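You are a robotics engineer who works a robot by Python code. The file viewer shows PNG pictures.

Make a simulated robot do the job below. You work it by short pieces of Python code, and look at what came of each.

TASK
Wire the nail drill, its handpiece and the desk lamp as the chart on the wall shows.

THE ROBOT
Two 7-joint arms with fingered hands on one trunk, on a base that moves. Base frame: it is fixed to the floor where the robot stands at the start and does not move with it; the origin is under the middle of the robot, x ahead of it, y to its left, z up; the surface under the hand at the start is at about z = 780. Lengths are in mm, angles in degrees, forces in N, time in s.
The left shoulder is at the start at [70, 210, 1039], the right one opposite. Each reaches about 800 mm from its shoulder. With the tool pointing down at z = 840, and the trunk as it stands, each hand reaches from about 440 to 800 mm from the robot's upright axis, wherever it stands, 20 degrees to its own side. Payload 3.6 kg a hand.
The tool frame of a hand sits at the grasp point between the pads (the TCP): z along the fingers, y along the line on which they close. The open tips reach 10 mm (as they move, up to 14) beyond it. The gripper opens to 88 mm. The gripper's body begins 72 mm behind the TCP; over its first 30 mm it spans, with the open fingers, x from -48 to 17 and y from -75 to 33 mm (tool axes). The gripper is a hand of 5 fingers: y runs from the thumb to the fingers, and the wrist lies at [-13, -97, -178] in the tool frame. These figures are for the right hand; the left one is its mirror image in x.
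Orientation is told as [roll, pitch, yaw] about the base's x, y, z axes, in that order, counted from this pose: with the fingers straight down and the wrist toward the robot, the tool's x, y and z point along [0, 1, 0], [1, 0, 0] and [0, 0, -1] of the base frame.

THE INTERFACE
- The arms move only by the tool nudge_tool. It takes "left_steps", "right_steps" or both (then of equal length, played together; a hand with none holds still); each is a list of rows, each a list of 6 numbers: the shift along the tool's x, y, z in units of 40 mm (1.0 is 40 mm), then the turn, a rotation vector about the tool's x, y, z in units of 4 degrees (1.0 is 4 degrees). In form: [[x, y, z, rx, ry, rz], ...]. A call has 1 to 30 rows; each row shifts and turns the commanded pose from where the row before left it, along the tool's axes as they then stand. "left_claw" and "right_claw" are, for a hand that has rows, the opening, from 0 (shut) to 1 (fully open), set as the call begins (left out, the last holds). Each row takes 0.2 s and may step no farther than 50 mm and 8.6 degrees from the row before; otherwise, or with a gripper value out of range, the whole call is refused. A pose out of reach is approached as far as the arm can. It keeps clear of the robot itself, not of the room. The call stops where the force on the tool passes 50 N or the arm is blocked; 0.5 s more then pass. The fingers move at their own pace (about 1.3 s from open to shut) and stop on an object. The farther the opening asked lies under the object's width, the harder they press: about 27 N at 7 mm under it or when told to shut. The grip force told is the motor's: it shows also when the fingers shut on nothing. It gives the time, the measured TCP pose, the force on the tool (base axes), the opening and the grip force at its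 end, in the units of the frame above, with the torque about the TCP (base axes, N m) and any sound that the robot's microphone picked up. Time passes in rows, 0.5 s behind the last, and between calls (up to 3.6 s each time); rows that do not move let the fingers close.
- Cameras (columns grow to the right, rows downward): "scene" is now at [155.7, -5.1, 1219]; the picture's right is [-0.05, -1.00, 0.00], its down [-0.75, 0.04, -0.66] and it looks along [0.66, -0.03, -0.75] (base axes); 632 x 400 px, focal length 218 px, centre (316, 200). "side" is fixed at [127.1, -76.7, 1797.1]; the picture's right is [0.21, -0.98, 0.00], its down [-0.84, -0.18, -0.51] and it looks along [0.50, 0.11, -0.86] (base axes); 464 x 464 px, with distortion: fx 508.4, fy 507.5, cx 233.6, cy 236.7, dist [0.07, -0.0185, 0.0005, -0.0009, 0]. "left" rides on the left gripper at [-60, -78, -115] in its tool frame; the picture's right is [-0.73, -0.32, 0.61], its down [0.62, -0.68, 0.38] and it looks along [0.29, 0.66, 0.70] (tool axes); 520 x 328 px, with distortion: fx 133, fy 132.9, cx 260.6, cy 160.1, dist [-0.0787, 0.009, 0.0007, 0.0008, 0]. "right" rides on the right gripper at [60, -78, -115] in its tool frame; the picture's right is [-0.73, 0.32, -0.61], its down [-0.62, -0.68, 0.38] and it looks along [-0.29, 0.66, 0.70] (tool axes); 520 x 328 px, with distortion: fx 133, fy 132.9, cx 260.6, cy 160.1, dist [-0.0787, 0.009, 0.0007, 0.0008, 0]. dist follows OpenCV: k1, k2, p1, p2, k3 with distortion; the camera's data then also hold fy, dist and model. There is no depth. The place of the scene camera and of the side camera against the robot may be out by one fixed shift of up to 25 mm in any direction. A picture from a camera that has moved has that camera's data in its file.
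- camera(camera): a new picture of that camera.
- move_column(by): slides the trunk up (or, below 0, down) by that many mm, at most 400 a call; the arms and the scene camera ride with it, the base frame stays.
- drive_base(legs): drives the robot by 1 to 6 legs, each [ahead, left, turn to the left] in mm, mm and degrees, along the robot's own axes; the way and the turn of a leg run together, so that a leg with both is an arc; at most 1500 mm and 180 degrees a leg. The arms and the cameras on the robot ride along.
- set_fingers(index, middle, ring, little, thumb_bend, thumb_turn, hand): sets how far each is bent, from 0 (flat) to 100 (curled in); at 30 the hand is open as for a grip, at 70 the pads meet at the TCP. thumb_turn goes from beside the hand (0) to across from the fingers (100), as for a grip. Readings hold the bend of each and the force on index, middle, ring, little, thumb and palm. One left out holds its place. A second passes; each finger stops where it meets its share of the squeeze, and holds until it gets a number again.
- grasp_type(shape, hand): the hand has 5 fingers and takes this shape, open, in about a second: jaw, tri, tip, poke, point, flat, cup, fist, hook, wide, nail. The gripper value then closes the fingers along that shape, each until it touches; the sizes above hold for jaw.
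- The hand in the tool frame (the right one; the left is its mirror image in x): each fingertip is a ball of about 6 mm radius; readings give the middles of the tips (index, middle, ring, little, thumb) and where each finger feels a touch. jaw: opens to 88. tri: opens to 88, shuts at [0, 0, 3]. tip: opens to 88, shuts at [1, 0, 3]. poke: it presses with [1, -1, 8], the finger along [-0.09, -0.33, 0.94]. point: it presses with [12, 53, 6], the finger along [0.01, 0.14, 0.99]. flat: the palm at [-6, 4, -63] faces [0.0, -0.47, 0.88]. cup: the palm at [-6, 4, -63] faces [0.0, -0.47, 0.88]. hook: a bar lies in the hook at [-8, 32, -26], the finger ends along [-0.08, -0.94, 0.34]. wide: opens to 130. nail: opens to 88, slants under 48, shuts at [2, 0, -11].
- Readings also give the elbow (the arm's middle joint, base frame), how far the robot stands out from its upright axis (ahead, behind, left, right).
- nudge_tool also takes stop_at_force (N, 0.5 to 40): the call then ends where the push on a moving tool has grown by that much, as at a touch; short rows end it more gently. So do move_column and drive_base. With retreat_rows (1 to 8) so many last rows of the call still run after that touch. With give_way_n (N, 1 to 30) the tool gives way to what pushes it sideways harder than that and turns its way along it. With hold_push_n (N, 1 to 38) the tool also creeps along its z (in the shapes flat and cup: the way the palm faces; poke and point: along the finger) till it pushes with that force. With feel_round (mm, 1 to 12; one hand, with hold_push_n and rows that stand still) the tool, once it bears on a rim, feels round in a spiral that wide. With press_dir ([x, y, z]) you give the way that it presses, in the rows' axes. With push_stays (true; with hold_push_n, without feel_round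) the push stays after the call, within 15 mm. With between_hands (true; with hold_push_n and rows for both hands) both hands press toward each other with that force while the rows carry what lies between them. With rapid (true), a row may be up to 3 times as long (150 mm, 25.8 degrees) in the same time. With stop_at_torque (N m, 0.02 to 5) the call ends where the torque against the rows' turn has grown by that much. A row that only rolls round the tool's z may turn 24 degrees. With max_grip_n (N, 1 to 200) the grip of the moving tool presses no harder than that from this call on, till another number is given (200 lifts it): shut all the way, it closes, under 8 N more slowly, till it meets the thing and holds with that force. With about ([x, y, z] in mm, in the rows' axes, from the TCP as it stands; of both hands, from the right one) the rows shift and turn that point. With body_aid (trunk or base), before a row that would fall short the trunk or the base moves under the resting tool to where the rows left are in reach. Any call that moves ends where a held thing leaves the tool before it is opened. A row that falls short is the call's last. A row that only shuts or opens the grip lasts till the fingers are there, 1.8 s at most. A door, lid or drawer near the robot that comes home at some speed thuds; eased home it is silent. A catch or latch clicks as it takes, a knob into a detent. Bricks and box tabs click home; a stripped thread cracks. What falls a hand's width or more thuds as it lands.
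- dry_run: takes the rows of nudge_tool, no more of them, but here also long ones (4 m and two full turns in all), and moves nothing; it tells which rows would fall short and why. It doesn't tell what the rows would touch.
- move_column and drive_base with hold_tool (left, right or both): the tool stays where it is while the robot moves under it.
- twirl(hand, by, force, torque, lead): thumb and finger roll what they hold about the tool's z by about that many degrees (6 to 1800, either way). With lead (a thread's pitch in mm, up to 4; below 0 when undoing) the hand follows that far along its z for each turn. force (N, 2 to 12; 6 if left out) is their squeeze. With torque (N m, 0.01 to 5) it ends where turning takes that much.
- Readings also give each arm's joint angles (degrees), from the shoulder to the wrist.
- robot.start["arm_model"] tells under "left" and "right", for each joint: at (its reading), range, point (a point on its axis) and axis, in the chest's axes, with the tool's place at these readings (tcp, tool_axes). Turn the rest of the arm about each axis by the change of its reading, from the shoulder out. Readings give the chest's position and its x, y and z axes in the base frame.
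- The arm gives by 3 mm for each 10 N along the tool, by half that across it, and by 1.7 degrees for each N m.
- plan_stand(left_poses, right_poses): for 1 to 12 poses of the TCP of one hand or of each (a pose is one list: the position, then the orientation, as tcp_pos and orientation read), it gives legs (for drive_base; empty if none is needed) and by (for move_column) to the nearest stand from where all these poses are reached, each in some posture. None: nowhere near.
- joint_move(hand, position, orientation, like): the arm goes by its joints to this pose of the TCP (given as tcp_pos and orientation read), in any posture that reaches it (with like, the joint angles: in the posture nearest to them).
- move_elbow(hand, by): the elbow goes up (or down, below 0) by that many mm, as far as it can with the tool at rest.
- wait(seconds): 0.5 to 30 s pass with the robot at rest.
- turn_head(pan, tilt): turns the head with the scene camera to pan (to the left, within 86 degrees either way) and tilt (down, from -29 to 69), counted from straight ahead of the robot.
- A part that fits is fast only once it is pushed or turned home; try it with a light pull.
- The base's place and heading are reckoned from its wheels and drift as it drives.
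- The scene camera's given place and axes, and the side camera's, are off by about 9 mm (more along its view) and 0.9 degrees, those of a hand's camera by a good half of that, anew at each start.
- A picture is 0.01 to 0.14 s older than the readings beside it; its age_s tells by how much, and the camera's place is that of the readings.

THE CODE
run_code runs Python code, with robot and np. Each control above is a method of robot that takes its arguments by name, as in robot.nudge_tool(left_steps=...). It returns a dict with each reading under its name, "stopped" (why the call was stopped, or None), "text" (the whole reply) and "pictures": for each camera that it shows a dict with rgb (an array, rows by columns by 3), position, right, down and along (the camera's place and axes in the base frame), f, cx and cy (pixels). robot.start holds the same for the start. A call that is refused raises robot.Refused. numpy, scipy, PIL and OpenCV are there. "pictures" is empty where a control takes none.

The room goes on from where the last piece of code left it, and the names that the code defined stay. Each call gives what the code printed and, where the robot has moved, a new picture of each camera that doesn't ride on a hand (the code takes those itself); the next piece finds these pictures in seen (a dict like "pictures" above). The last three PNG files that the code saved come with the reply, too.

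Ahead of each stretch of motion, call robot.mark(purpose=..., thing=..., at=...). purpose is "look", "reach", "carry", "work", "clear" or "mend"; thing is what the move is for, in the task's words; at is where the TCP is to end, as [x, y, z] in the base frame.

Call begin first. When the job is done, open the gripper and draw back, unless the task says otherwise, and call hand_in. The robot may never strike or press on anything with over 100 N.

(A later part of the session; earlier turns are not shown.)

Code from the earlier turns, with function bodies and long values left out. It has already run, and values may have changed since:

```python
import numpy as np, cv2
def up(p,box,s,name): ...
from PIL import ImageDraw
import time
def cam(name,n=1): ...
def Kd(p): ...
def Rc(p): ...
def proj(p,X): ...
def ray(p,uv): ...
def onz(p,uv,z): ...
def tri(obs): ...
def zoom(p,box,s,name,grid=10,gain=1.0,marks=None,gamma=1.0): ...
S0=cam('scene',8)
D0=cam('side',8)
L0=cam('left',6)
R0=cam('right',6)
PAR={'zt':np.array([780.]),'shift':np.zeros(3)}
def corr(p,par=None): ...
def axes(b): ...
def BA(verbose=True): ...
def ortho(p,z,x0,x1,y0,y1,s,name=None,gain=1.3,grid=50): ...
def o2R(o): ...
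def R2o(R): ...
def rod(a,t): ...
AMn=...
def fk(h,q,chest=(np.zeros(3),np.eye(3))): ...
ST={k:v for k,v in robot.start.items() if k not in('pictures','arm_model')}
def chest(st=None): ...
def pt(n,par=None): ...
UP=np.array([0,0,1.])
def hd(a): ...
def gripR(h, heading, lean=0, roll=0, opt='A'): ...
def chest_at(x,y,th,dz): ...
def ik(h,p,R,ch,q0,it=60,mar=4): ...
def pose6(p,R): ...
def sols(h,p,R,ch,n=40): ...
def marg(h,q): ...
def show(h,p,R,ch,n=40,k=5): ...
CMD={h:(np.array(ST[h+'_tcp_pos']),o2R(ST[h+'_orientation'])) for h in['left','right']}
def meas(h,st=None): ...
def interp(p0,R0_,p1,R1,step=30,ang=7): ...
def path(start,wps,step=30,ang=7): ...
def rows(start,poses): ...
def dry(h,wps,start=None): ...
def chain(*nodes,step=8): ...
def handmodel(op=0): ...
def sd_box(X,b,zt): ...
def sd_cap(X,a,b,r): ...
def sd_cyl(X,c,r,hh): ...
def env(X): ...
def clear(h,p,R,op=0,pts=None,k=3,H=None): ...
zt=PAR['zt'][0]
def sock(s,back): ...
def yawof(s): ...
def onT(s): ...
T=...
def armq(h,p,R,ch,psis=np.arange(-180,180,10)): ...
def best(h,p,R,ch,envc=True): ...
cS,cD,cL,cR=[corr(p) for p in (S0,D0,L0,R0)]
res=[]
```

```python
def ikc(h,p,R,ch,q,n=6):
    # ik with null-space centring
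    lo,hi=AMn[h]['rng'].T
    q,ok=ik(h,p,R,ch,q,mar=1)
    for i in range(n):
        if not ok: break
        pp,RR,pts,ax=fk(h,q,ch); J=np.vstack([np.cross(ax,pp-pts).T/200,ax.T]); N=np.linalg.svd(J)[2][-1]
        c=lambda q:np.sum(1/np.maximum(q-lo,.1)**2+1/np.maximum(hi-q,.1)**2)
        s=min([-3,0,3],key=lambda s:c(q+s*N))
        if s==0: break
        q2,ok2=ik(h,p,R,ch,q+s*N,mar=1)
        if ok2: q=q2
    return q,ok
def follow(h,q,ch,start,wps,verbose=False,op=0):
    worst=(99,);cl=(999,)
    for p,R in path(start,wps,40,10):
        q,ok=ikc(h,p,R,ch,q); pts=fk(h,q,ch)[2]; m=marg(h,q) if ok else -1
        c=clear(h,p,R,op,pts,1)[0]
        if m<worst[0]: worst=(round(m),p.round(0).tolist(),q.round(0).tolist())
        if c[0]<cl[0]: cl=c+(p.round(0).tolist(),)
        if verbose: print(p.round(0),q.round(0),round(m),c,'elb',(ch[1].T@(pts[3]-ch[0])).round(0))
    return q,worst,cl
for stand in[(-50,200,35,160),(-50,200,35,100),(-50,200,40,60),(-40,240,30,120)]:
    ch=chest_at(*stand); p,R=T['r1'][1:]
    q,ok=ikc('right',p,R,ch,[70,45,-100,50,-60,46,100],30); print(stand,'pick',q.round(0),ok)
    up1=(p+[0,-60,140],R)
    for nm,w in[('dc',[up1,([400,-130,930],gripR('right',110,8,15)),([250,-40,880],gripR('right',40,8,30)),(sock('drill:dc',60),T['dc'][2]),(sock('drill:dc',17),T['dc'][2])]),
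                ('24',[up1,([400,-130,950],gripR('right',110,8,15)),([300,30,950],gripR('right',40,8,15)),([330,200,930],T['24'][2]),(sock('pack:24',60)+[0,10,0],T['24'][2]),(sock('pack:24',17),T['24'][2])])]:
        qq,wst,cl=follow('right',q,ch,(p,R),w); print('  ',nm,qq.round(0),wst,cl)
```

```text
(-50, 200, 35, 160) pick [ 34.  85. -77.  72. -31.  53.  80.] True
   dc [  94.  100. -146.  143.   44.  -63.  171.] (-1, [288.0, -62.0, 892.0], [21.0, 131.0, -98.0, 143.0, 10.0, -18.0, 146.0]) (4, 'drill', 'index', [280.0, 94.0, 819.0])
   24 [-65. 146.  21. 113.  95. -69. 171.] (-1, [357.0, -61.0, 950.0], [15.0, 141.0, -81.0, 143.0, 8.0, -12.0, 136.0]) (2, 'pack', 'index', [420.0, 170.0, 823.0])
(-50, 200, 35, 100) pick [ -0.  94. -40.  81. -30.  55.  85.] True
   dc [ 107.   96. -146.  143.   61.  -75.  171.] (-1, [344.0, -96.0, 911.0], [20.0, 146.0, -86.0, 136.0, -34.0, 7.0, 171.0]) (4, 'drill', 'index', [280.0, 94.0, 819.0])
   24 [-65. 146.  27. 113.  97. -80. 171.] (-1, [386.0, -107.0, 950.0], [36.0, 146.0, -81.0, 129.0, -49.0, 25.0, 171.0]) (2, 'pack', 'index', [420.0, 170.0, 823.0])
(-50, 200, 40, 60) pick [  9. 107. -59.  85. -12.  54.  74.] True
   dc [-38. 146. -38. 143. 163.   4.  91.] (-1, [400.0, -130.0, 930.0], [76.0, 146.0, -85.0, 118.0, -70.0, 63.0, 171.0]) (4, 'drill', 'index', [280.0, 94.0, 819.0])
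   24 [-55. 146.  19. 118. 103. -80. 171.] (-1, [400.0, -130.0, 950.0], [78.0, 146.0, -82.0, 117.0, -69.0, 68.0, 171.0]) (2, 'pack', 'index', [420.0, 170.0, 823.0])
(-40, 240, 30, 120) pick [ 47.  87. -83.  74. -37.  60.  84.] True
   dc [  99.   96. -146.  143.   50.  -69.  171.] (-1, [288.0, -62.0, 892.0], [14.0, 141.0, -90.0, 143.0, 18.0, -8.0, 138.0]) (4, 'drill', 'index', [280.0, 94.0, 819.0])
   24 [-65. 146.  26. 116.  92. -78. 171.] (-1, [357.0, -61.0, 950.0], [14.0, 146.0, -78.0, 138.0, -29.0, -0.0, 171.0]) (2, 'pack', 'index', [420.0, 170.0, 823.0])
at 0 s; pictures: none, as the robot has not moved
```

```python
for stand in[(-60,200,35,160),(-60,200,30,100),(-100,170,35,120),(-100,200,25,120),(-60,260,20,140)]:
    ch=chest_at(*stand); p,R=T['r1'][1:]
    q,ok=ikc('right',p,R,ch,[70,45,-100,50,-60,46,100],30); print(stand,'pick',q.round(0),ok)
    up1=(p+[-20,-70,140],gripR('right',190,8,15))
    for nm,w in[('dc',[up1,([430,-90,930],gripR('right',260,8,37)),([340,40,930],gripR('right',330,8,37)),([250,100,900],gripR('right',9,8,30)),(sock('drill:dc',60),T['dc'][2]),(sock('drill:dc',17),T['dc'][2])]),
                ('24',[up1,([430,-90,930],gripR('right',260,8,37)),([340,40,930],gripR('right',330,8,37)),([340,200,900],T['24'][2]),(sock('pack:24',60)+[0,10,0],T['24'][2]),(sock('pack:24',17),T['24'][2])])]:
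        qq,wst,cl=follow('right',q,ch,(p,R),w); print('  ',nm,qq.round(0),wst,cl)
```

```text
(-60, 200, 35, 160) pick [ 40.  83. -81.  69. -31.  55.  80.] True
   dc [ -65.  128.   -5.  143. -147.   45.   44.] (-1, [379.0, -16.0, 930.0], [17.0, 123.0, -59.0, 143.0, -105.0, 47.0, 48.0]) (4, 'drill', 'index', [280.0, 94.0, 819.0])
   24 [-65. 146.  21. 120. -95.  70.   9.] (-1, [379.0, -16.0, 930.0], [17.0, 123.0, -59.0, 143.0, -105.0, 47.0, 48.0]) (2, 'pack', 'index', [420.0, 170.0, 823.0])
(-60, 200, 30, 100) pick [ 64.  84. -94.  76. -41.  60.  93.] True
   dc [ -65.  108.   24.  143. -118.   67.    8.] (-1, [379.0, -16.0, 930.0], [15.0, 129.0, -41.0, 143.0, -85.0, 52.0, 38.0]) (4, 'drill', 'index', [280.0, 94.0, 819.0])
   24 [-65. 146.  31. 120. -93.  80.   5.] (-1, [379.0, -16.0, 930.0], [15.0, 129.0, -41.0, 143.0, -85.0, 52.0, 38.0]) (2, 'pack', 'index', [420.0, 170.0, 823.0])
(-100, 170, 35, 120) pick [ 63.  80. -97.  65. -35.  60.  88.] True
   dc [ -65.  107.   21.  143. -127.   67.   17.] (-1, [353.0, 21.0, 930.0], [0.0, 131.0, -33.0, 143.0, -89.0, 43.0, 31.0]) (4, 'drill', 'index', [280.0, 94.0, 819.0])
   24 [-65. 146.  29. 113. -91.  80.   2.] (-1, [353.0, 21.0, 930.0], [0.0, 131.0, -33.0, 143.0, -89.0, 43.0, 31.0]) (2, 'pack', 'index', [420.0, 170.0, 823.0])
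(-100, 200, 25, 120) pick [  77.   65. -114.   55.  -30.   64.   84.] True
   dc [ 105.   69. -146.  143. -128.   70.   12.] (-1, [490.0, -91.0, 934.0], [128.0, 75.0, -146.0, 76.0, -56.0, 80.0, 90.0]) (4, 'drill', 'index', [280.0, 94.0, 819.0])
   24 [ 104.   18. -146.   99.  -89.   80.   -1.] (-1, [490.0, -91.0, 934.0], [128.0, 75.0, -146.0, 76.0, -56.0, 80.0, 90.0]) (2, 'pack', 'index', [420.0, 170.0, 823.0])
(-60, 260, 20, 140) pick [  75.   65. -116.   55.  -28.   65.   78.] True
   dc [ -65.  115.   12.  143. -138.   58.   15.] (-1, [482.0, -90.0, 934.0], [129.0, 80.0, -146.0, 84.0, -65.0, 80.0, 82.0]) (4, 'drill', 'index', [280.0, 94.0, 819.0])
   24 [ -65.  146.   32.  122. -101.   80.    1.] (-1, [482.0, -90.0, 934.0], [129.0, 80.0, -146.0, 84.0, -65.0, 80.0, 82.0]) (2, 'pack', 'index', [420.0, 170.0, 823.0])
at 0 s; pictures: none, as the robot has not moved
```

```python
Z={}
for h in['left','right']:
    p,R,pts,ax=fk(h,np.zeros(7)); Z[h]=(p,R,pts,ax); print(h,pts.round(0).tolist(),ax.round(2).tolist())
def rodv(a,t):
    K=np.array([[0,-a[2],a[1]],[a[2],0,-a[0]],[-a[1],a[0],0]]); t=np.asarray(t)[...,None,None]
    return np.eye(3)+np.sin(t)*K+(1-np.cos(t))*(K@K)
def dec3(M,a1,a2,a3,br):
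    # M=R(a1,t1)R(a2,t2)R(a3,t3), a2 perpendicular to both
    v=M@a3; A=a1@a3; B=a1@np.cross(a2,a3); c=np.clip((v@a1)/np.hypot(A,B),-1,1)
    t2=np.arctan2(B,A)+br*np.arccos(c); w=rodv(a2,t2)@a3
    wp=w-np.outer(w@a1,a1); vp=v-np.outer(v@a1,a1); t1=np.arctan2(np.cross(wp,vp)@a1,(wp*vp).sum(1))
    N=np.transpose(rodv(a1,t1)@rodv(a2,t2),(0,2,1))@M; u=N@a2; t3=np.arctan2(np.cross(a2,u)@a3,u@a2)
    return (np.degrees(np.c_[t1,t2,t3])+180)%360-180
PS=np.radians(np.arange(-180,180,4.))
Q4=np.radians(np.linspace(12,150,277))
for h in Z:
    p,R,pts,ax=Z[h]; Wq=pts[3]+rodv(ax[3],Q4)@(pts[5]-pts[3])-pts[1]; Z[h]=Z[h][:4]+(np.linalg.norm(Wq,axis=1),)
def aik(h,p,R,ch):
    p0,R0_,pts,ax,dd=Z[h]; p=ch[1].T@(np.array(p,float)-ch[0]); R=ch[1].T@R
    W=p+R@(R0_.T@(pts[5]-p0)); d=np.linalg.norm(W-pts[1]); i0=dd.argmax()
    if d>dd.max() or d<dd[-1]: return None
    q4=np.interp(d,dd[i0:][::-1],Q4[i0:][::-1]); R4=rod(ax[3],q4); w=pts[3]+R4@(pts[5]-pts[3])-pts[1]; w/=np.linalg.norm(w); u=(W-pts[1])/d
    e=pts[3]-pts[1]; e=e-w*(e@w); e/=np.linalg.norm(e); e1=-UP+u*u[2]; e1/=np.linalg.norm(e1)
    M=rodv(u,PS)@(np.array([u,e1,np.cross(u,e1)]).T@np.array([w,e,np.cross(w,e)]))
    Mw=np.transpose(M@R4,(0,2,1))@(R@R0_.T); E=pts[1]+M@(pts[3]-pts[1])
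    Q=np.array([[np.c_[dec3(M,*ax[:3],b1),np.full(len(PS),np.degrees(q4)),dec3(Mw,*ax[4:],b2)] for b2 in(1,-1)] for b1 in(1,-1)])
    lo,hi=AMn[h]['rng'].T; mg=np.minimum(Q-lo,hi-Q).min(-1)
    mg=np.minimum(mg,((np.hypot(E[:,0],E[:,1])-215)/3)[None,None])
    return Q,mg,E@ch[1].T+ch[0]
Q,mg,E=aik('right',*T['dc'][1:],chest_at(0,0,0,0))
for a in(0,1):
    for b in(0,1):
        i=mg[a,b].argmax(); print(a,b,Q[a,b,i].round(0),mg[a,b,i].round(),fk('right',Q[a,b,i],chest_at(0,0,0,0))[0].round(0))
def dp(h,poses,chs,maxd=25):
    # widest path over elbow angle and branches
    V=None;hist=[]
    for k,(p,R) in enumerate(poses):
        r=aik(h,p,R,chs[k] if isinstance(chs,list) else chs)
        if r is None: return -99,None
        Q=r[0].reshape(-1,7); m=r[1].ravel(); keep=m>-5; Q=Q[keep]; m=m[keep]
        if not len(m): return -50,None
        if V is None: V=m; hist.append((Q,None))
        else:
            D=np.abs(Q[:,None]-hist[-1][0][None]).max(-1); C=np.where(D<maxd,V[None]-D*1e-2,-99); j=C.argmax(1); V=np.minimum(C.max(1),m); hist.append((Q,j))
    i=V.argmax(); v=V[i]; qs=[]
    for Q,j in hist[::-1]:
        qs.append(Q[i]); i=j[i] if j is not None else 0
    return v,np.array(qs[::-1])
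p,R=T['r1'][1:]
def redpaths():
    up1=(p+[-20,-70,140],gripR('right',185,8,5)); out={}
    for d,mid in[('ccw',[([450,-60,930],gripR('right',260,8,37)),([370,60,930],gripR('right',330,8,37))]),('cw',[([450,-60,940],gripR('right',120,8,30)),([370,60,930],gripR('right',60,8,30))])]:
        out['dc'+d]=[(p,R)]+path((p,R),[up1]+mid+[([250,100,900],gripR('right',9,8,25)),(sock('drill:dc',50),gripR('right',9,8,25))],40,10)
        out['24'+d]=[(p,R)]+path((p,R),[up1]+mid+[([350,200,900],gripR('right',11,8,0)),(sock('pack:24',30),T['24'][2])],40,10)
    return out
RP=redpaths(); t=time.time(); res=[]
for th in[0,20,40]:
  for x in[-140,-70,0]:
    for by in[0,130,260]:
        for dz in[0,130]:
            ch=chest_at(x,by,th,dz); v={k:round(dp('right',w,ch)[0]) for k,w in RP.items()}
            if max(v.values())>0: print((x,by,th,dz),v)
print(time.time()-t)
```

```text
left [[68.0, 142.0, 0.0], [68.0, 210.0, 0.0], [68.0, 210.0, -92.0], [98.0, 210.0, -306.0], [69.0, 210.0, -400.0], [69.0, 210.0, -598.0], [69.0, 210.0, -653.0]] [[0.0, -1.0, 0.0], [1.0, 0.0, 0.0], [-0.0, -0.0, 1.0], [-0.0, -1.0, -0.0], [-0.0, -0.0, 1.0], [-0.0, -1.0, -0.0], [-0.0, -0.0, 1.0]]
right [[68.0, -142.0, 0.0], [68.0, -210.0, 0.0], [68.0, -210.0, -92.0], [97.0, -210.0, -306.0], [68.0, -210.0, -400.0], [69.0, -210.0, -598.0], [69.0, -210.0, -653.0]] [[0.0, -1.0, 0.0], [-1.0, 0.0, -0.0], [0.0, 0.0, -1.0], [0.0, -1.0, -0.0], [0.0, 0.0, -1.0], [0.0, -1.0, -0.0], [0.0, 0.0, -1.0]]
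0 0 [  83. -120.   91.  123.   85.   75.  -96.] -97.0 [267.  92. 819.]
0 1 [  83. -120.   91.  123.  -95.  -75.   84.] -97.0 [268.  92. 819.]
1 0 [ 120.   -9. -110.  123.  -78.   64.   29.] 14.0 [268.  92. 819.]
1 1 [ 120.   -9. -110.  123.  102.  -64. -151.] 14.0 [268.  92. 819.]
(-70, 0, 0, 0) {'dcccw': 4, '24ccw': -50, 'dccw': -3, '24cw': -50}
(-70, 0, 0, 130) {'dcccw': 11, '24ccw': -50, 'dccw': -99, '24cw': -50}
(-70, 130, 0, 130) {'dcccw': 8, '24ccw': -50, 'dccw': -99, '24cw': -50}
(0, 0, 0, 0) {'dcccw': 10, '24ccw': -50, 'dccw': -99, '24cw': -50}
(0, 0, 0, 130) {'dcccw': 6, '24ccw': -50, 'dccw': -99, '24cw': -50}
(0, 130, 0, 130) {'dcccw': 1, '24ccw': -50, 'dccw': -99, '24cw': -50}
(-140, 0, 20, 130) {'dcccw': 11, '24ccw': -50, 'dccw': -99, '24cw': -50}
(-140, 130, 20, 130) {'dcccw': 4, '24ccw': -4, 'dccw': -99, '24cw': -4}
(-70, 0, 20, 0) {'dcccw': 5, '24ccw': -50, 'dccw': -2, '24cw': -50}
(-70, 0, 20, 130) {'dcccw': 12, '24ccw': -50, 'dccw': -99, '24cw': -50}
(0, 0, 20, 0) {'dcccw': 7, '24ccw': -50, 'dccw': -99, '24cw': -50}
(0, 0, 20, 130) {'dcccw': 11, '24ccw': -50, 'dccw': -99, '24cw': -50}
(-140, 0, 40, 0) {'dcccw': 5, '24ccw': -50, 'dccw': -99, '24cw': -50}
(-140, 0, 40, 130) {'dcccw': 2, '24ccw': -50, 'dccw': -99, '24cw': -50}
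18.77045488357544
at 0 s; pictures: none, as the robot has not moved
```

```python
p,R=T['r1'][1:]
for bx,by,th in[(-130,0,0),(-130,60,0),(-130,60,10),(-180,60,10),(-130,-100,10)]:
  for dz in[0,60,120]:
    c0=chest_at(0,0,0,dz); c1=chest_at(bx,by,th,dz)
    A=[(p,R)]+path((p,R),[(p+[0,-15,60],R),([490,-150,900],gripR('right',230,8,30))],40,10)
    pe,Re=A[-1]; pe2=c1[0]+c1[1]@(pe-c0[0]); Re2=c1[1]@Re
    o=[]
    for roll in(15,25,37):
        Bp=path((pe2,Re2),[([290,-110,880],gripR('right',290,8,37)),([235,0,860],gripR('right',340,8,37)),(sock('drill:dc',60),gripR('right',9,8,roll)),(sock('drill:dc',17),gripR('right',9,8,roll))],40,10)
        v,qs=dp('right',A+Bp,[c0]*len(A)+[c1]*len(Bp)); o.append(round(v))
    print((bx,by,th,dz),o,pe2.round(0),None if qs is None else (qs[0].round(0),qs[-1].round(0)))
```

```text
(-130, 0, 0, 0) [7, 9, 9] [ 360. -150.  900.] (array([  98.,   25., -116.,   80.,  -42.,   48.,  126.]), array([ 105.,    6., -109.,  105.,  -86.,   70.,    3.]))
(-130, 0, 0, 60) [7, 11, 11] [ 360. -150.  900.] (array([  88.,   24., -112.,   76.,  -47.,   46.,  124.]), array([ 101.,    3., -117.,  103.,  -91.,   62.,    5.]))
(-130, 0, 0, 120) [6, 13, 14] [ 360. -150.  900.] (array([  79.,   22., -109.,   69.,  -51.,   46.,  120.]), array([ 102.,   -5., -130.,   99.,  -90.,   49.,    7.]))
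(-130, 60, 0, 0) [9, 9, 9] [360. -90. 900.] (array([  98.,   25., -116.,   80.,  -42.,   48.,  126.]), array([ 109.,   16., -114.,  114.,  -86.,   66.,    1.]))
(-130, 60, 0, 60) [10, 10, 10] [360. -90. 900.] (array([  88.,   24., -112.,   76.,  -47.,   46.,  124.]), array([ 108.,   10., -125.,  112.,  -91.,   55.,    4.]))
(-130, 60, 0, 120) [12, 13, 13] [360. -90. 900.] (array([  79.,   22., -109.,   69.,  -51.,   46.,  120.]), array([ 103.,    5., -132.,  108.,  -97.,   48.,    8.]))
(-130, 60, 10, 0) [1, 1, 1] [379.  -3. 900.] (array([  98.,   25., -116.,   80.,  -42.,   48.,  126.]), array([ 125.,   20., -132.,  123.,  -81.,   51.,    6.]))
(-130, 60, 10, 60) [2, 2, 2] [379.  -3. 900.] (array([  86.,   25., -108.,   76.,  128.,  -48.,  -54.]), array([ 108.,   23., -126.,  121.,   83.,  -58., -168.]))
(-130, 60, 10, 120) [5, 5, 5] [379.  -3. 900.] (array([  79.,   22., -109.,   69.,  129.,  -46.,  -60.]), array([ 103.,   19., -133.,  116.,   75.,  -51., -163.]))
(-180, 60, 10, 0) [6, 6, 6] [329.  -3. 900.] (array([  98.,   25., -116.,   80.,  -42.,   48.,  126.]), array([ 114.,   26., -123.,  113.,  -84.,   62.,   -3.]))
(-180, 60, 10, 60) [10, 10, 10] [329.  -3. 900.] (array([  88.,   24., -112.,   76.,  -47.,   46.,  124.]), array([ 110.,   22., -129.,  111.,  -90.,   54.,    1.]))
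(-180, 60, 10, 120) [12, 12, 12] [329.  -3. 900.] (array([  79.,   22., -109.,   69.,  -51.,   46.,  120.]), array([ 101.,   20., -132.,  107.,  -98.,   51.,    4.]))
(-130, -100, 10, 0) [2, 9, 9] [ 379. -163.  900.] (array([  98.,   25., -116.,   80.,  -42.,   48.,  126.]), array([ 103.,    1., -108.,   95.,  -84.,   72.,    8.]))
(-130, -100, 10, 60) [1, 9, 11] [ 379. -163.  900.] (array([  88.,   24., -112.,   76.,  -47.,   46.,  124.]), array([  97.,   -1., -113.,   93.,  -90.,   67.,    9.]))
(-130, -100, 10, 120) [1, 9, 14] [ 379. -163.  900.] (array([  79.,   22., -109.,   69.,  -51.,   46.,  120.]), array([  96.,   -6., -123.,   88.,  -90.,   57.,   10.]))
at 0 s; pictures: none, as the robot has not moved
```

```python
ch=chest_at(0,0,0,100); q0=np.array(ST['right_joint angles'])
def pickq(h,p,R,ch,b=(1,0)):
    Q,mg,E=aik(h,p,R,ch); i=mg[b].argmax(); return Q[b][i],mg[b][i]
tgt=np.array([520,-110,1070.]); Rt=gripR('right',178,8,-15)
q1,m=pickq('right',tgt,Rt,ch); print(q1.round(0),m)
p0=fk('right',q0,ch)[0]
for t in np.linspace(0,1,11):
    p,R,pts,_=fk('right',q0+(q1-q0)*t,ch); print(round(t,1),p.round(0),'dev',round(sd_cap(p[None],p0,tgt,0)[0]),'wrist',pts[5].round(0),'elb',pts[3].round(0),clear('right',p,R,35,pts,1))
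```

```text
[ 120.   39. -125.   82.  -12.   62.  108.] 18.89755023143374
0.0 [ 505. -225. 1252.] dev 0 wrist [ 407. -238. 1429.] elb [ 158. -382. 1381.] [(252, 'piece', 'thumb')]
0.1 [ 490. -323. 1272.] dev 101 wrist [ 375. -361. 1434.] elb [ 102. -430. 1354.] [(262, 'piece', 'middle')]
0.2 [ 476. -403. 1262.] dev 181 wrist [ 341. -465. 1401.] elb [  64. -469. 1307.] [(266, 'piece', 'middle')]
0.3 [ 474. -454. 1224.] dev 233 wrist [ 326. -536. 1336.] elb [  49. -497. 1250.] [(244, 'piece', 'middle')]
0.4 [ 490. -464. 1170.] dev 253 wrist [ 341. -566. 1261.] elb [  61. -514. 1193.] [(195, 'piece', 'middle')]
0.5 [ 519. -428. 1117.] dev 245 wrist [ 382. -555. 1196.] elb [  95. -517. 1148.] [(128, 'piece', 'middle')]
0.6 [ 546. -356. 1079.] dev 206 wrist [ 436. -509. 1156.] elb [ 145. -509. 1124.] [(65, 'piece', 'index')]
0.7 [ 558. -268. 1061.] dev 145 wrist [ 488. -440. 1143.] elb [ 200. -490. 1124.] [(66, 'piece', 'index')]
0.8 [ 551. -189. 1056.] dev 81 wrist [ 525. -365. 1153.] elb [ 249. -461. 1150.] [(67, 'piece', 'cam')]
0.9 [ 534. -134. 1059.] dev 30 wrist [ 546. -298. 1178.] elb [ 283. -426. 1195.] [(100, 'piece', 'cam')]
1.0 [ 520. -110. 1070.] dev 0 wrist [ 552. -250. 1213.] elb [ 297. -386. 1254.] [(102, 'head', 'index')]
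at 0 s; pictures: none, as the robot has not moved
```

```python
def upd(r,h=None,quiet=False):
    ST.update({k:v for k,v in r.items() if k not in('pictures','text')})
    if not quiet:
        print('t',r.get('time'),'stopped:',r.get('stopped'))
        for hh in([h] if h else ['left','right']):
            print(' ',hh,r[hh+'_tcp_pos'],r[hh+'_orientation'],'F',r[hh+'_contact_force'],'T',r[hh+'_ft_torque'],'open',r[hh+'_opening'],'grip',r[hh+'_gripper_force'],'q',np.round(r[hh+'_joint angles']).tolist())
        known=('left_','right_','time','trunk','robot x','stands','chest','head')
        for l in r['text'].split('\n'):
            if l and not l.startswith(known): print('  >',l)
    return r
def L(v): return [float(round(x,1)) for x in v]
robot.mark(purpose='reach',thing='red cable plug',at=[519,-21,793])
upd(robot.move_column(by=100))
r=upd(robot.grasp_type(shape='tri',hand='right'),'right'); print(r['right_fingertips'],r['right_bend'])
S1=cam('scene',3)
ch=chest(); q0=np.array(ST['right_joint angles']); q1,m=pickq('right',tgt,Rt,ch)
qm=q0+(q1-q0)*0.6; pm,Rm,_,_=fk('right',qm,ch); print(pm,qm)
r=upd(robot.joint_move(hand='right',position=L(pm),orientation=L(R2o(Rm)),like=L(qm)),'right')
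print(r['text'])
```

```text
t 1.7 stopped: None
  left [530.1, 208.6, 1240.0] [0.0, 0.1, 0.2] F [-0.3, -0.1, 0.1] T [0.0, 0.01, -0.01] open 87.4 grip 0.1 q [-22.0, 143.0, 45.0, 92.0, 116.0, -66.0, 40.0]
  right [508.1, -224.5, 1248.2] [0.1, 0.2, 0.0] F [-1.1, -0.4, -0.1] T [0.04, -0.01, 0.01] open 87.4 grip 0.1 q [-15.0, 143.0, 38.0, 95.0, -60.0, 65.0, -143.0]
t 2.6 stopped: None
  right [507.9, -224.5, 1248.6] [0.1, 0.2, 0.0] F [-0.6, 0.1, 0.4] T [0.02, 0.01, -0.01] open 85.9 grip 0.1 q [-15.0, 143.0, 38.0, 95.0, -60.0, 65.0, -143.0]
[[6.5, 48.7, 2.3], [-7.0, 50.0, 3.2], [-21.2, -5.0, -41.5], [-30.4, -7.8, -45.5], [0.0, -49.7, 1.1]] [31.0, 30.0, 92.0, 92.0, 30.0, 97.0]
[ 545.03580278 -357.87445698 1077.16954871] [ 66.49372097  80.60575016 -59.80425771  87.14735876 -30.8244713   63.49329625   7.92122233]
t 6.1 stopped: None
  right [545.3, -358.0, 1076.9] [-79.4, 20.6, 120.6] F [-1.1, -0.1, -0.3] T [-0.04, -0.02, -0.02] open 85.9 grip 0.1 q [64.0, 81.0, -58.0, 88.0, -31.0, 63.0, 9.0]
time: 6.1
left_tcp_pos: [528.8, 208.8, 1241.5]
left_orientation: [0.1, 0.1, 0.1]
left_contact_force: [0.1, 0.7, -0.3]
left_ft_torque: [0.02, -0.03, 0.0]
left_opening: 87.4
left_gripper_force: 0.1
left_shape: jaw
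left_bend: [30.0, 30.0, 30.0, 30.0, 30.0, 97.0]
left_finger forces: [0.1, 0.0, 0.0, 0.0, 0.0, 0.1]
left_fingertips: [[-5.9, 48.3, 1.5], [9.5, 50.1, 2.5], [23.1, 50.3, 0.3], [35.6, 47.8, -16.5], [0.2, -49.6, 0.8]]
left_joint angles: [-22.0, 143.3, 45.0, 92.4, 115.6, -66.1, 40.3]
left_elbow: [185.4, 378.9, 1368.1]
right_tcp_pos: [545.3, -358.0, 1076.9]
right_orientation: [-79.4, 20.6, 120.6]
right_contact_force: [-1.1, -0.1, -0.3]
right_ft_torque: [-0.04, -0.02, -0.02]
right_opening: 85.9
right_gripper_force: 0.1
right_shape: tri
right_bend: [31.0, 30.0, 95.0, 96.0, 30.0, 97.0]
right_finger forces: [0.1, 0.0, 0.1, 0.0, 0.0, 0.0]
right_fingertips: [[6.5, 48.7, 2.3], [-7.0, 50.0, 3.2], [-20.9, -5.8, -45.9], [-30.9, -7.2, -51.0], [0.0, -49.7, 1.1]]
right_joint angles: [64.5, 81.0, -57.5, 88.1, -31.3, 63.2, 8.7]
right_elbow: [142.1, -508.2, 1122.5]
trunk travel left (down, up): [-675.0, 265.0]
robot x, y, heading: [-1.0, 0.0, 0.0]
stands out: [593.0, 267.0, 455.0, 580.0]
chest position: [2.8, -1.2, 1136.6]
chest axes: [[1.0, 0.0, -0.0022], [0.0, 1.0, 0.0008], [0.0022, -0.0008, 1.0]]
head pan, tilt: [-2.8, 48.7]
at 6 s; pictures: scene, side
```

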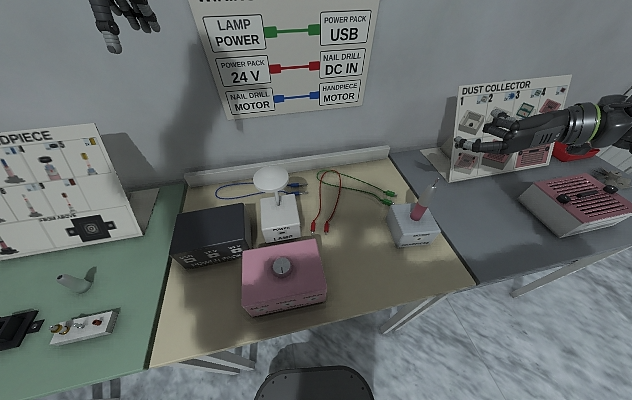

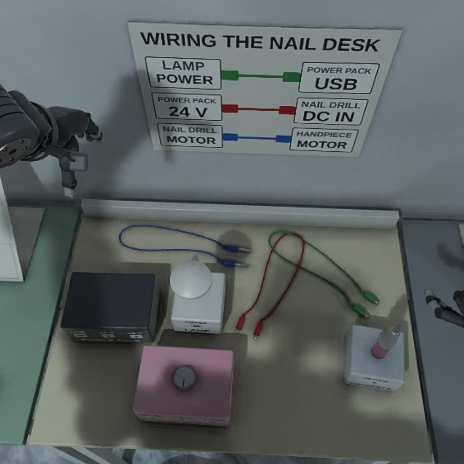

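```python
def snap(name,n=3):
    p=cam(name,n); p['st']=dict(ST); return p
def tipsW(h,st=None):
    st=ST if st is None else st
    p,R=meas(h,st); return p+np.array(st[h+'_fingertips'])@R.T
S2=snap('scene',4); D2=snap('side',4); R2_=snap('right',3)
def overlay(p,h,box,s,name,H=None,gain=1.7,op=37):
    q=corr(p); P_,R_=meas(h,p['st']); im=zoom(p,box,s,None,gain=gain,marks=proj(q,tipsW(h,p['st'])))
    if H is not None:
        d=ImageDraw.Draw(im)
        for n,v in H.items():
            v=np.array(v); v=v[[0,len(v)//2,-1]]; X=(v[:,:3]*[1 if h=='right' else -1,1,1])@R_.T+P_; uv=proj(q,X); dist=(X-q['position'])@q['along']
            for (a,b),r in zip(uv,v[:,3]*p['f']/dist*s):
                a=(a-box[0]+.5)*s;b=(b-box[1]+.5)*s; d.ellipse([a-r,b-r,a+r,b+r],outline=(255,80,80))
    im.save(name)
overlay(S2,'right',(445,80,632,170),8,'a.png',handmodel(37))
overlay(R2_,'right',(200,100,440,280),6,'b.png')
zoom(D2,(340,275,400,325),20,'c.png',gain=1.5)
p,R=meas('right'); print(R.T@(corr(S2)['position']-p))
```

```text
[-361.38722437  376.52836387 -218.46506764]
at 6 s; pictures: a.png, b.png, c.png
```

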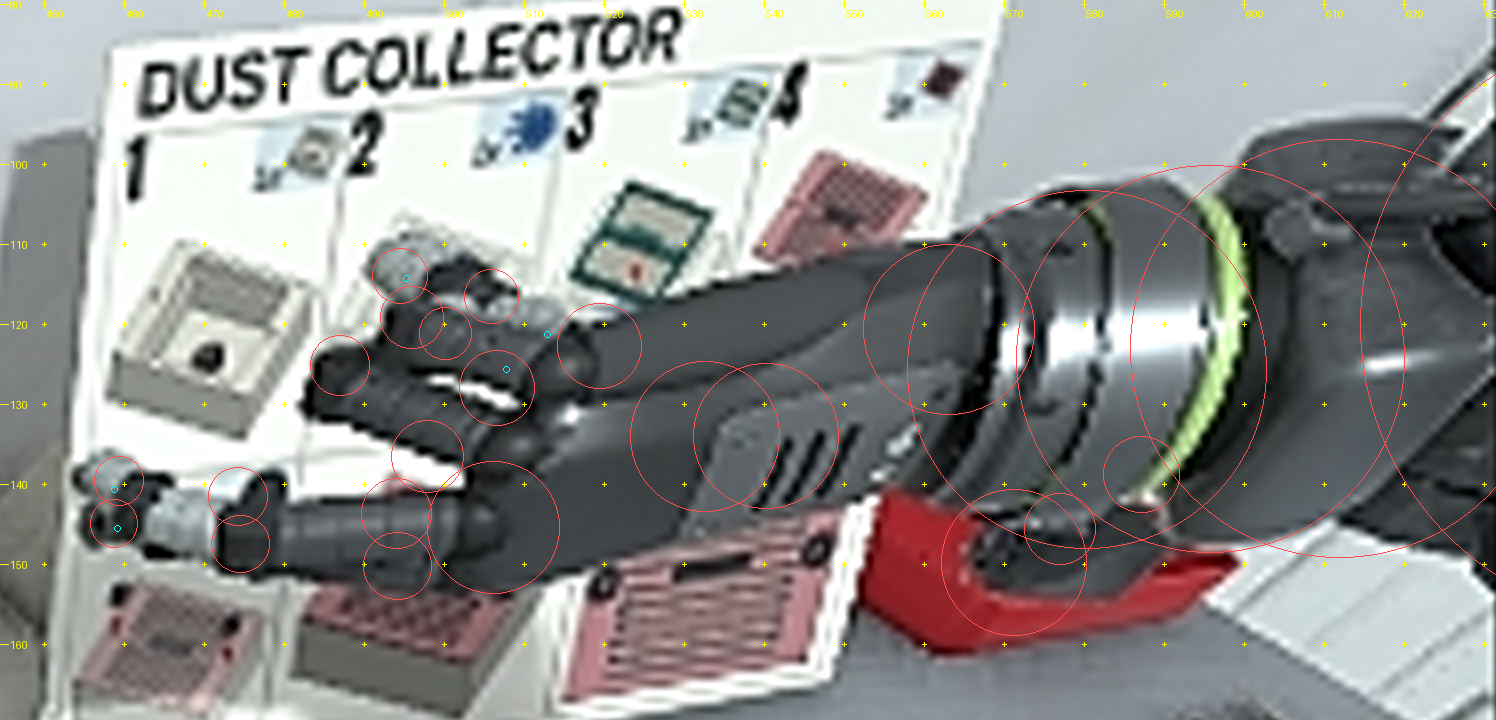

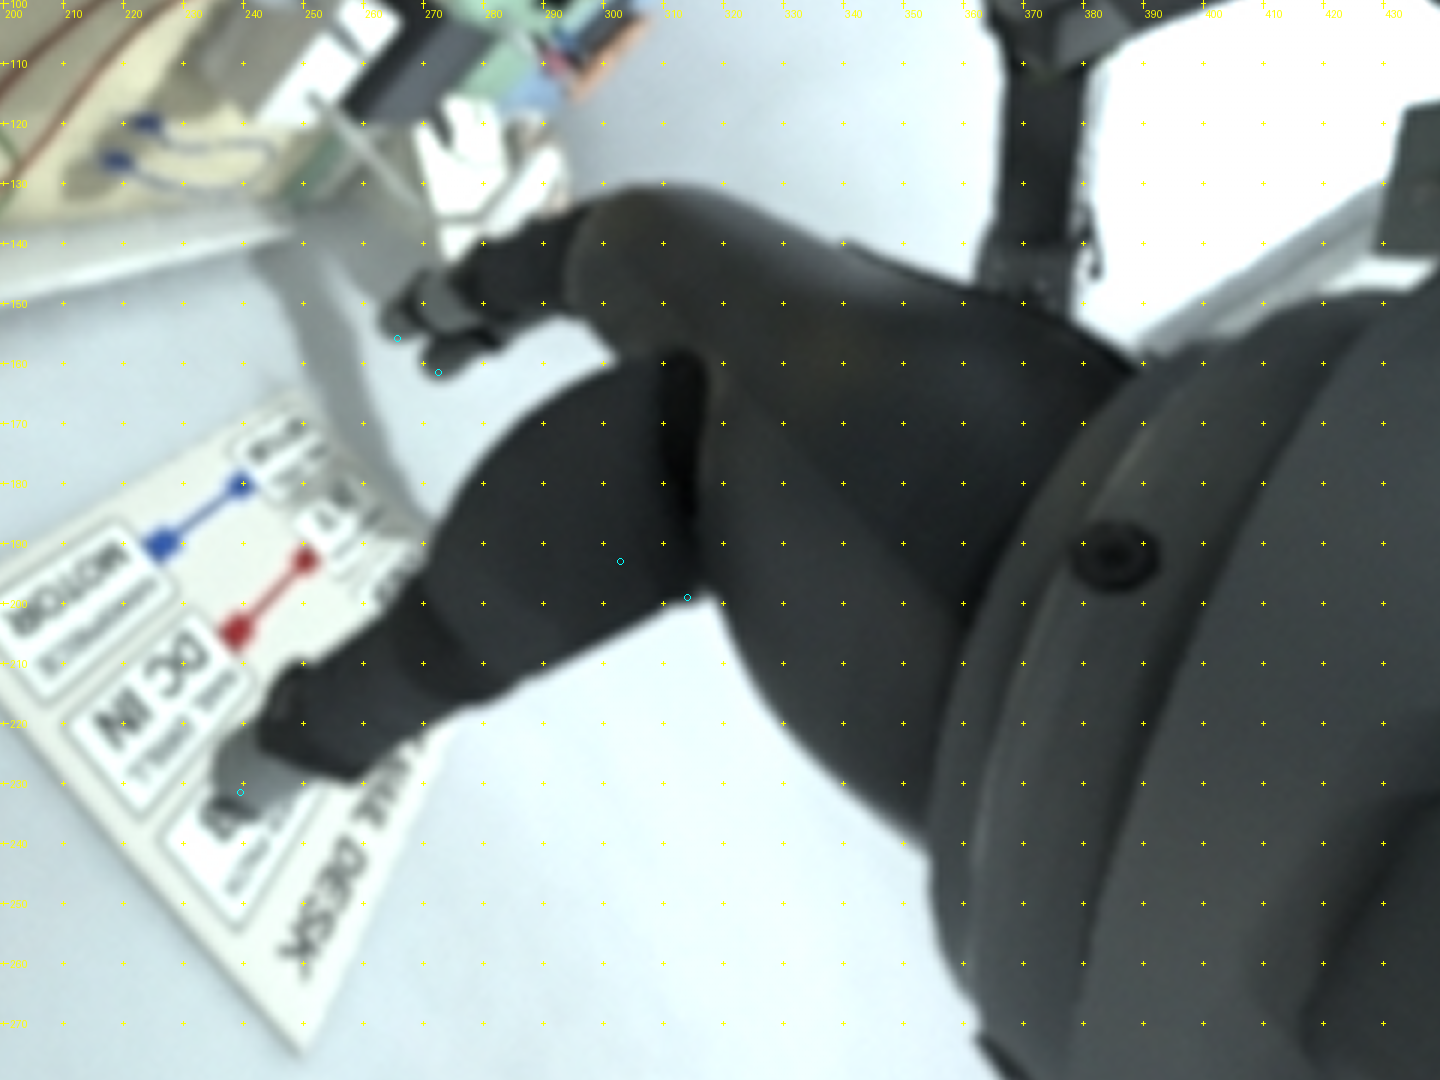

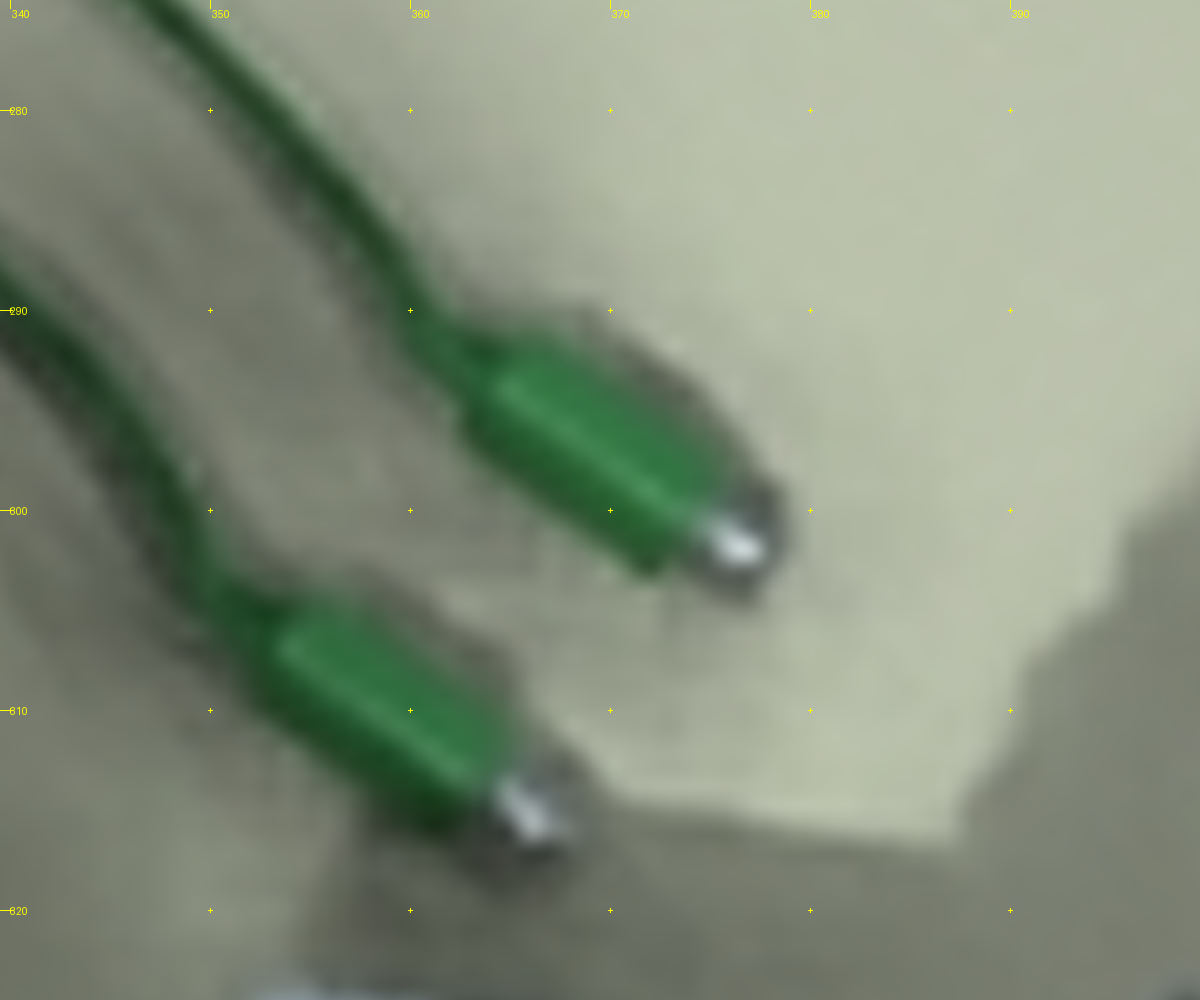

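```python
def cmd_start(h): return CMD[h]
def go(h,wps,claw=None,start=None,quiet=False,step=30,ang=7,hold=0,**kw):
    start=CMD[h] if start is None else start
    ps=path(start,wps,step,ang); ps+=[ps[-1]]*hold; rw=rows(start,ps)
    assert len(rw)<=30,len(rw)
    a={h+'_steps':rw}
    if claw is not None: a[h+'_claw']=float(claw)
    r=upd(robot.nudge_tool(**a,**kw),h,quiet)
    CMD[h]=ps[-1] if not r['stopped'] else meas(h)
    return r
def check(h,wps,op=10,start=None,step=30,ang=7):
    start=CMD[h] if start is None else start
    ps=path(start,wps,step,ang); c=min((clear(h,p,R,op,None,1)[0],p.round(0).tolist()) for p,R in ps)
    print(len(ps),'rows; clearance',c)
    if len(ps)<=30: print(robot.dry_run(**{h+'_steps':rows(start,ps)})['text'])
CMD['right']=(pm,Rm); CMD['left']=meas('left')
wp=[fk('right',q0+(q1-q0)*t,ch)[:2] for t in(0.7,0.8,0.9)]+[([522,-85,990],gripR('right',178,8,-10)),([520,-35,860],gripR('right',178,8,-3))]
check('right',wp,step=40,ang=8)
```

```text
20 rows; clearance ((26, 'lamp', 'index'), [520.0, -35.0, 860.0])
every row is in reach
right fingertips at the last pose, as now bent (base frame): [[515.0, 14.0, 862.0], [529.0, 15.0, 859.0], [547.0, -44.0, 902.0], [558.0, -46.0, 906.0], [519.0, -85.0, 857.0]]
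at 6 s; pictures: scene, side
```

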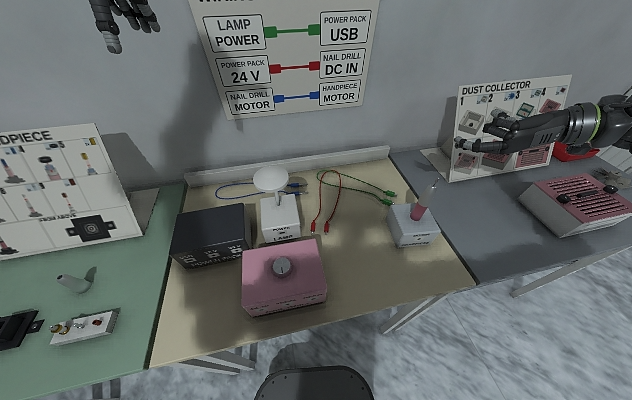

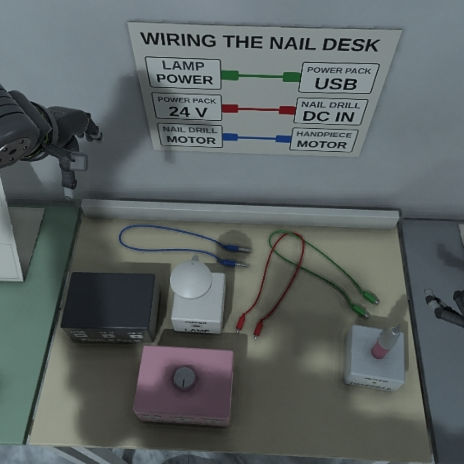

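```python
robot.mark(purpose='reach',thing='red cable plug',at=[519,-21,793])
r=go('right',wp,claw=26/88,step=40,ang=8); print(r['right_fingertips'],r['chest position'])
S3=snap('scene',4); D3=snap('side',3); R3=snap('right',4); L3=snap('left',3)
overlay(S3,'right',(270,110,420,250),10,'a.png',handmodel(7),gain=1.5)
overlay(R3,'right',(60,60,330,300),5,'b.png',gain=1.3)
overlay(L3,'right',(330,40,520,230),7,'c.png',gain=1.3)
```

```text
t 11.4 stopped: None
  right [521.1, -35.3, 860.0] [8.1, -3.3, 88.1] F [-0.2, -0.3, 0.3] T [0.02, 0.03, -0.01] open 27.0 grip 0.0 q [81.0, 30.0, -96.0, 78.0, -58.0, 54.0, 128.0]
  > right joints allow a turn about the tool's z of: [40.0, -40.0]
[[6.5, 19.3, 3.4], [-7.6, 19.2, 3.0], [-20.4, -6.7, -48.2], [-29.6, -6.8, -51.5], [-0.3, -19.8, 2.2]] [4.0, 0.4, 1141.5]
at 11 s; pictures: scene, side, a.png, b.png, c.png
```

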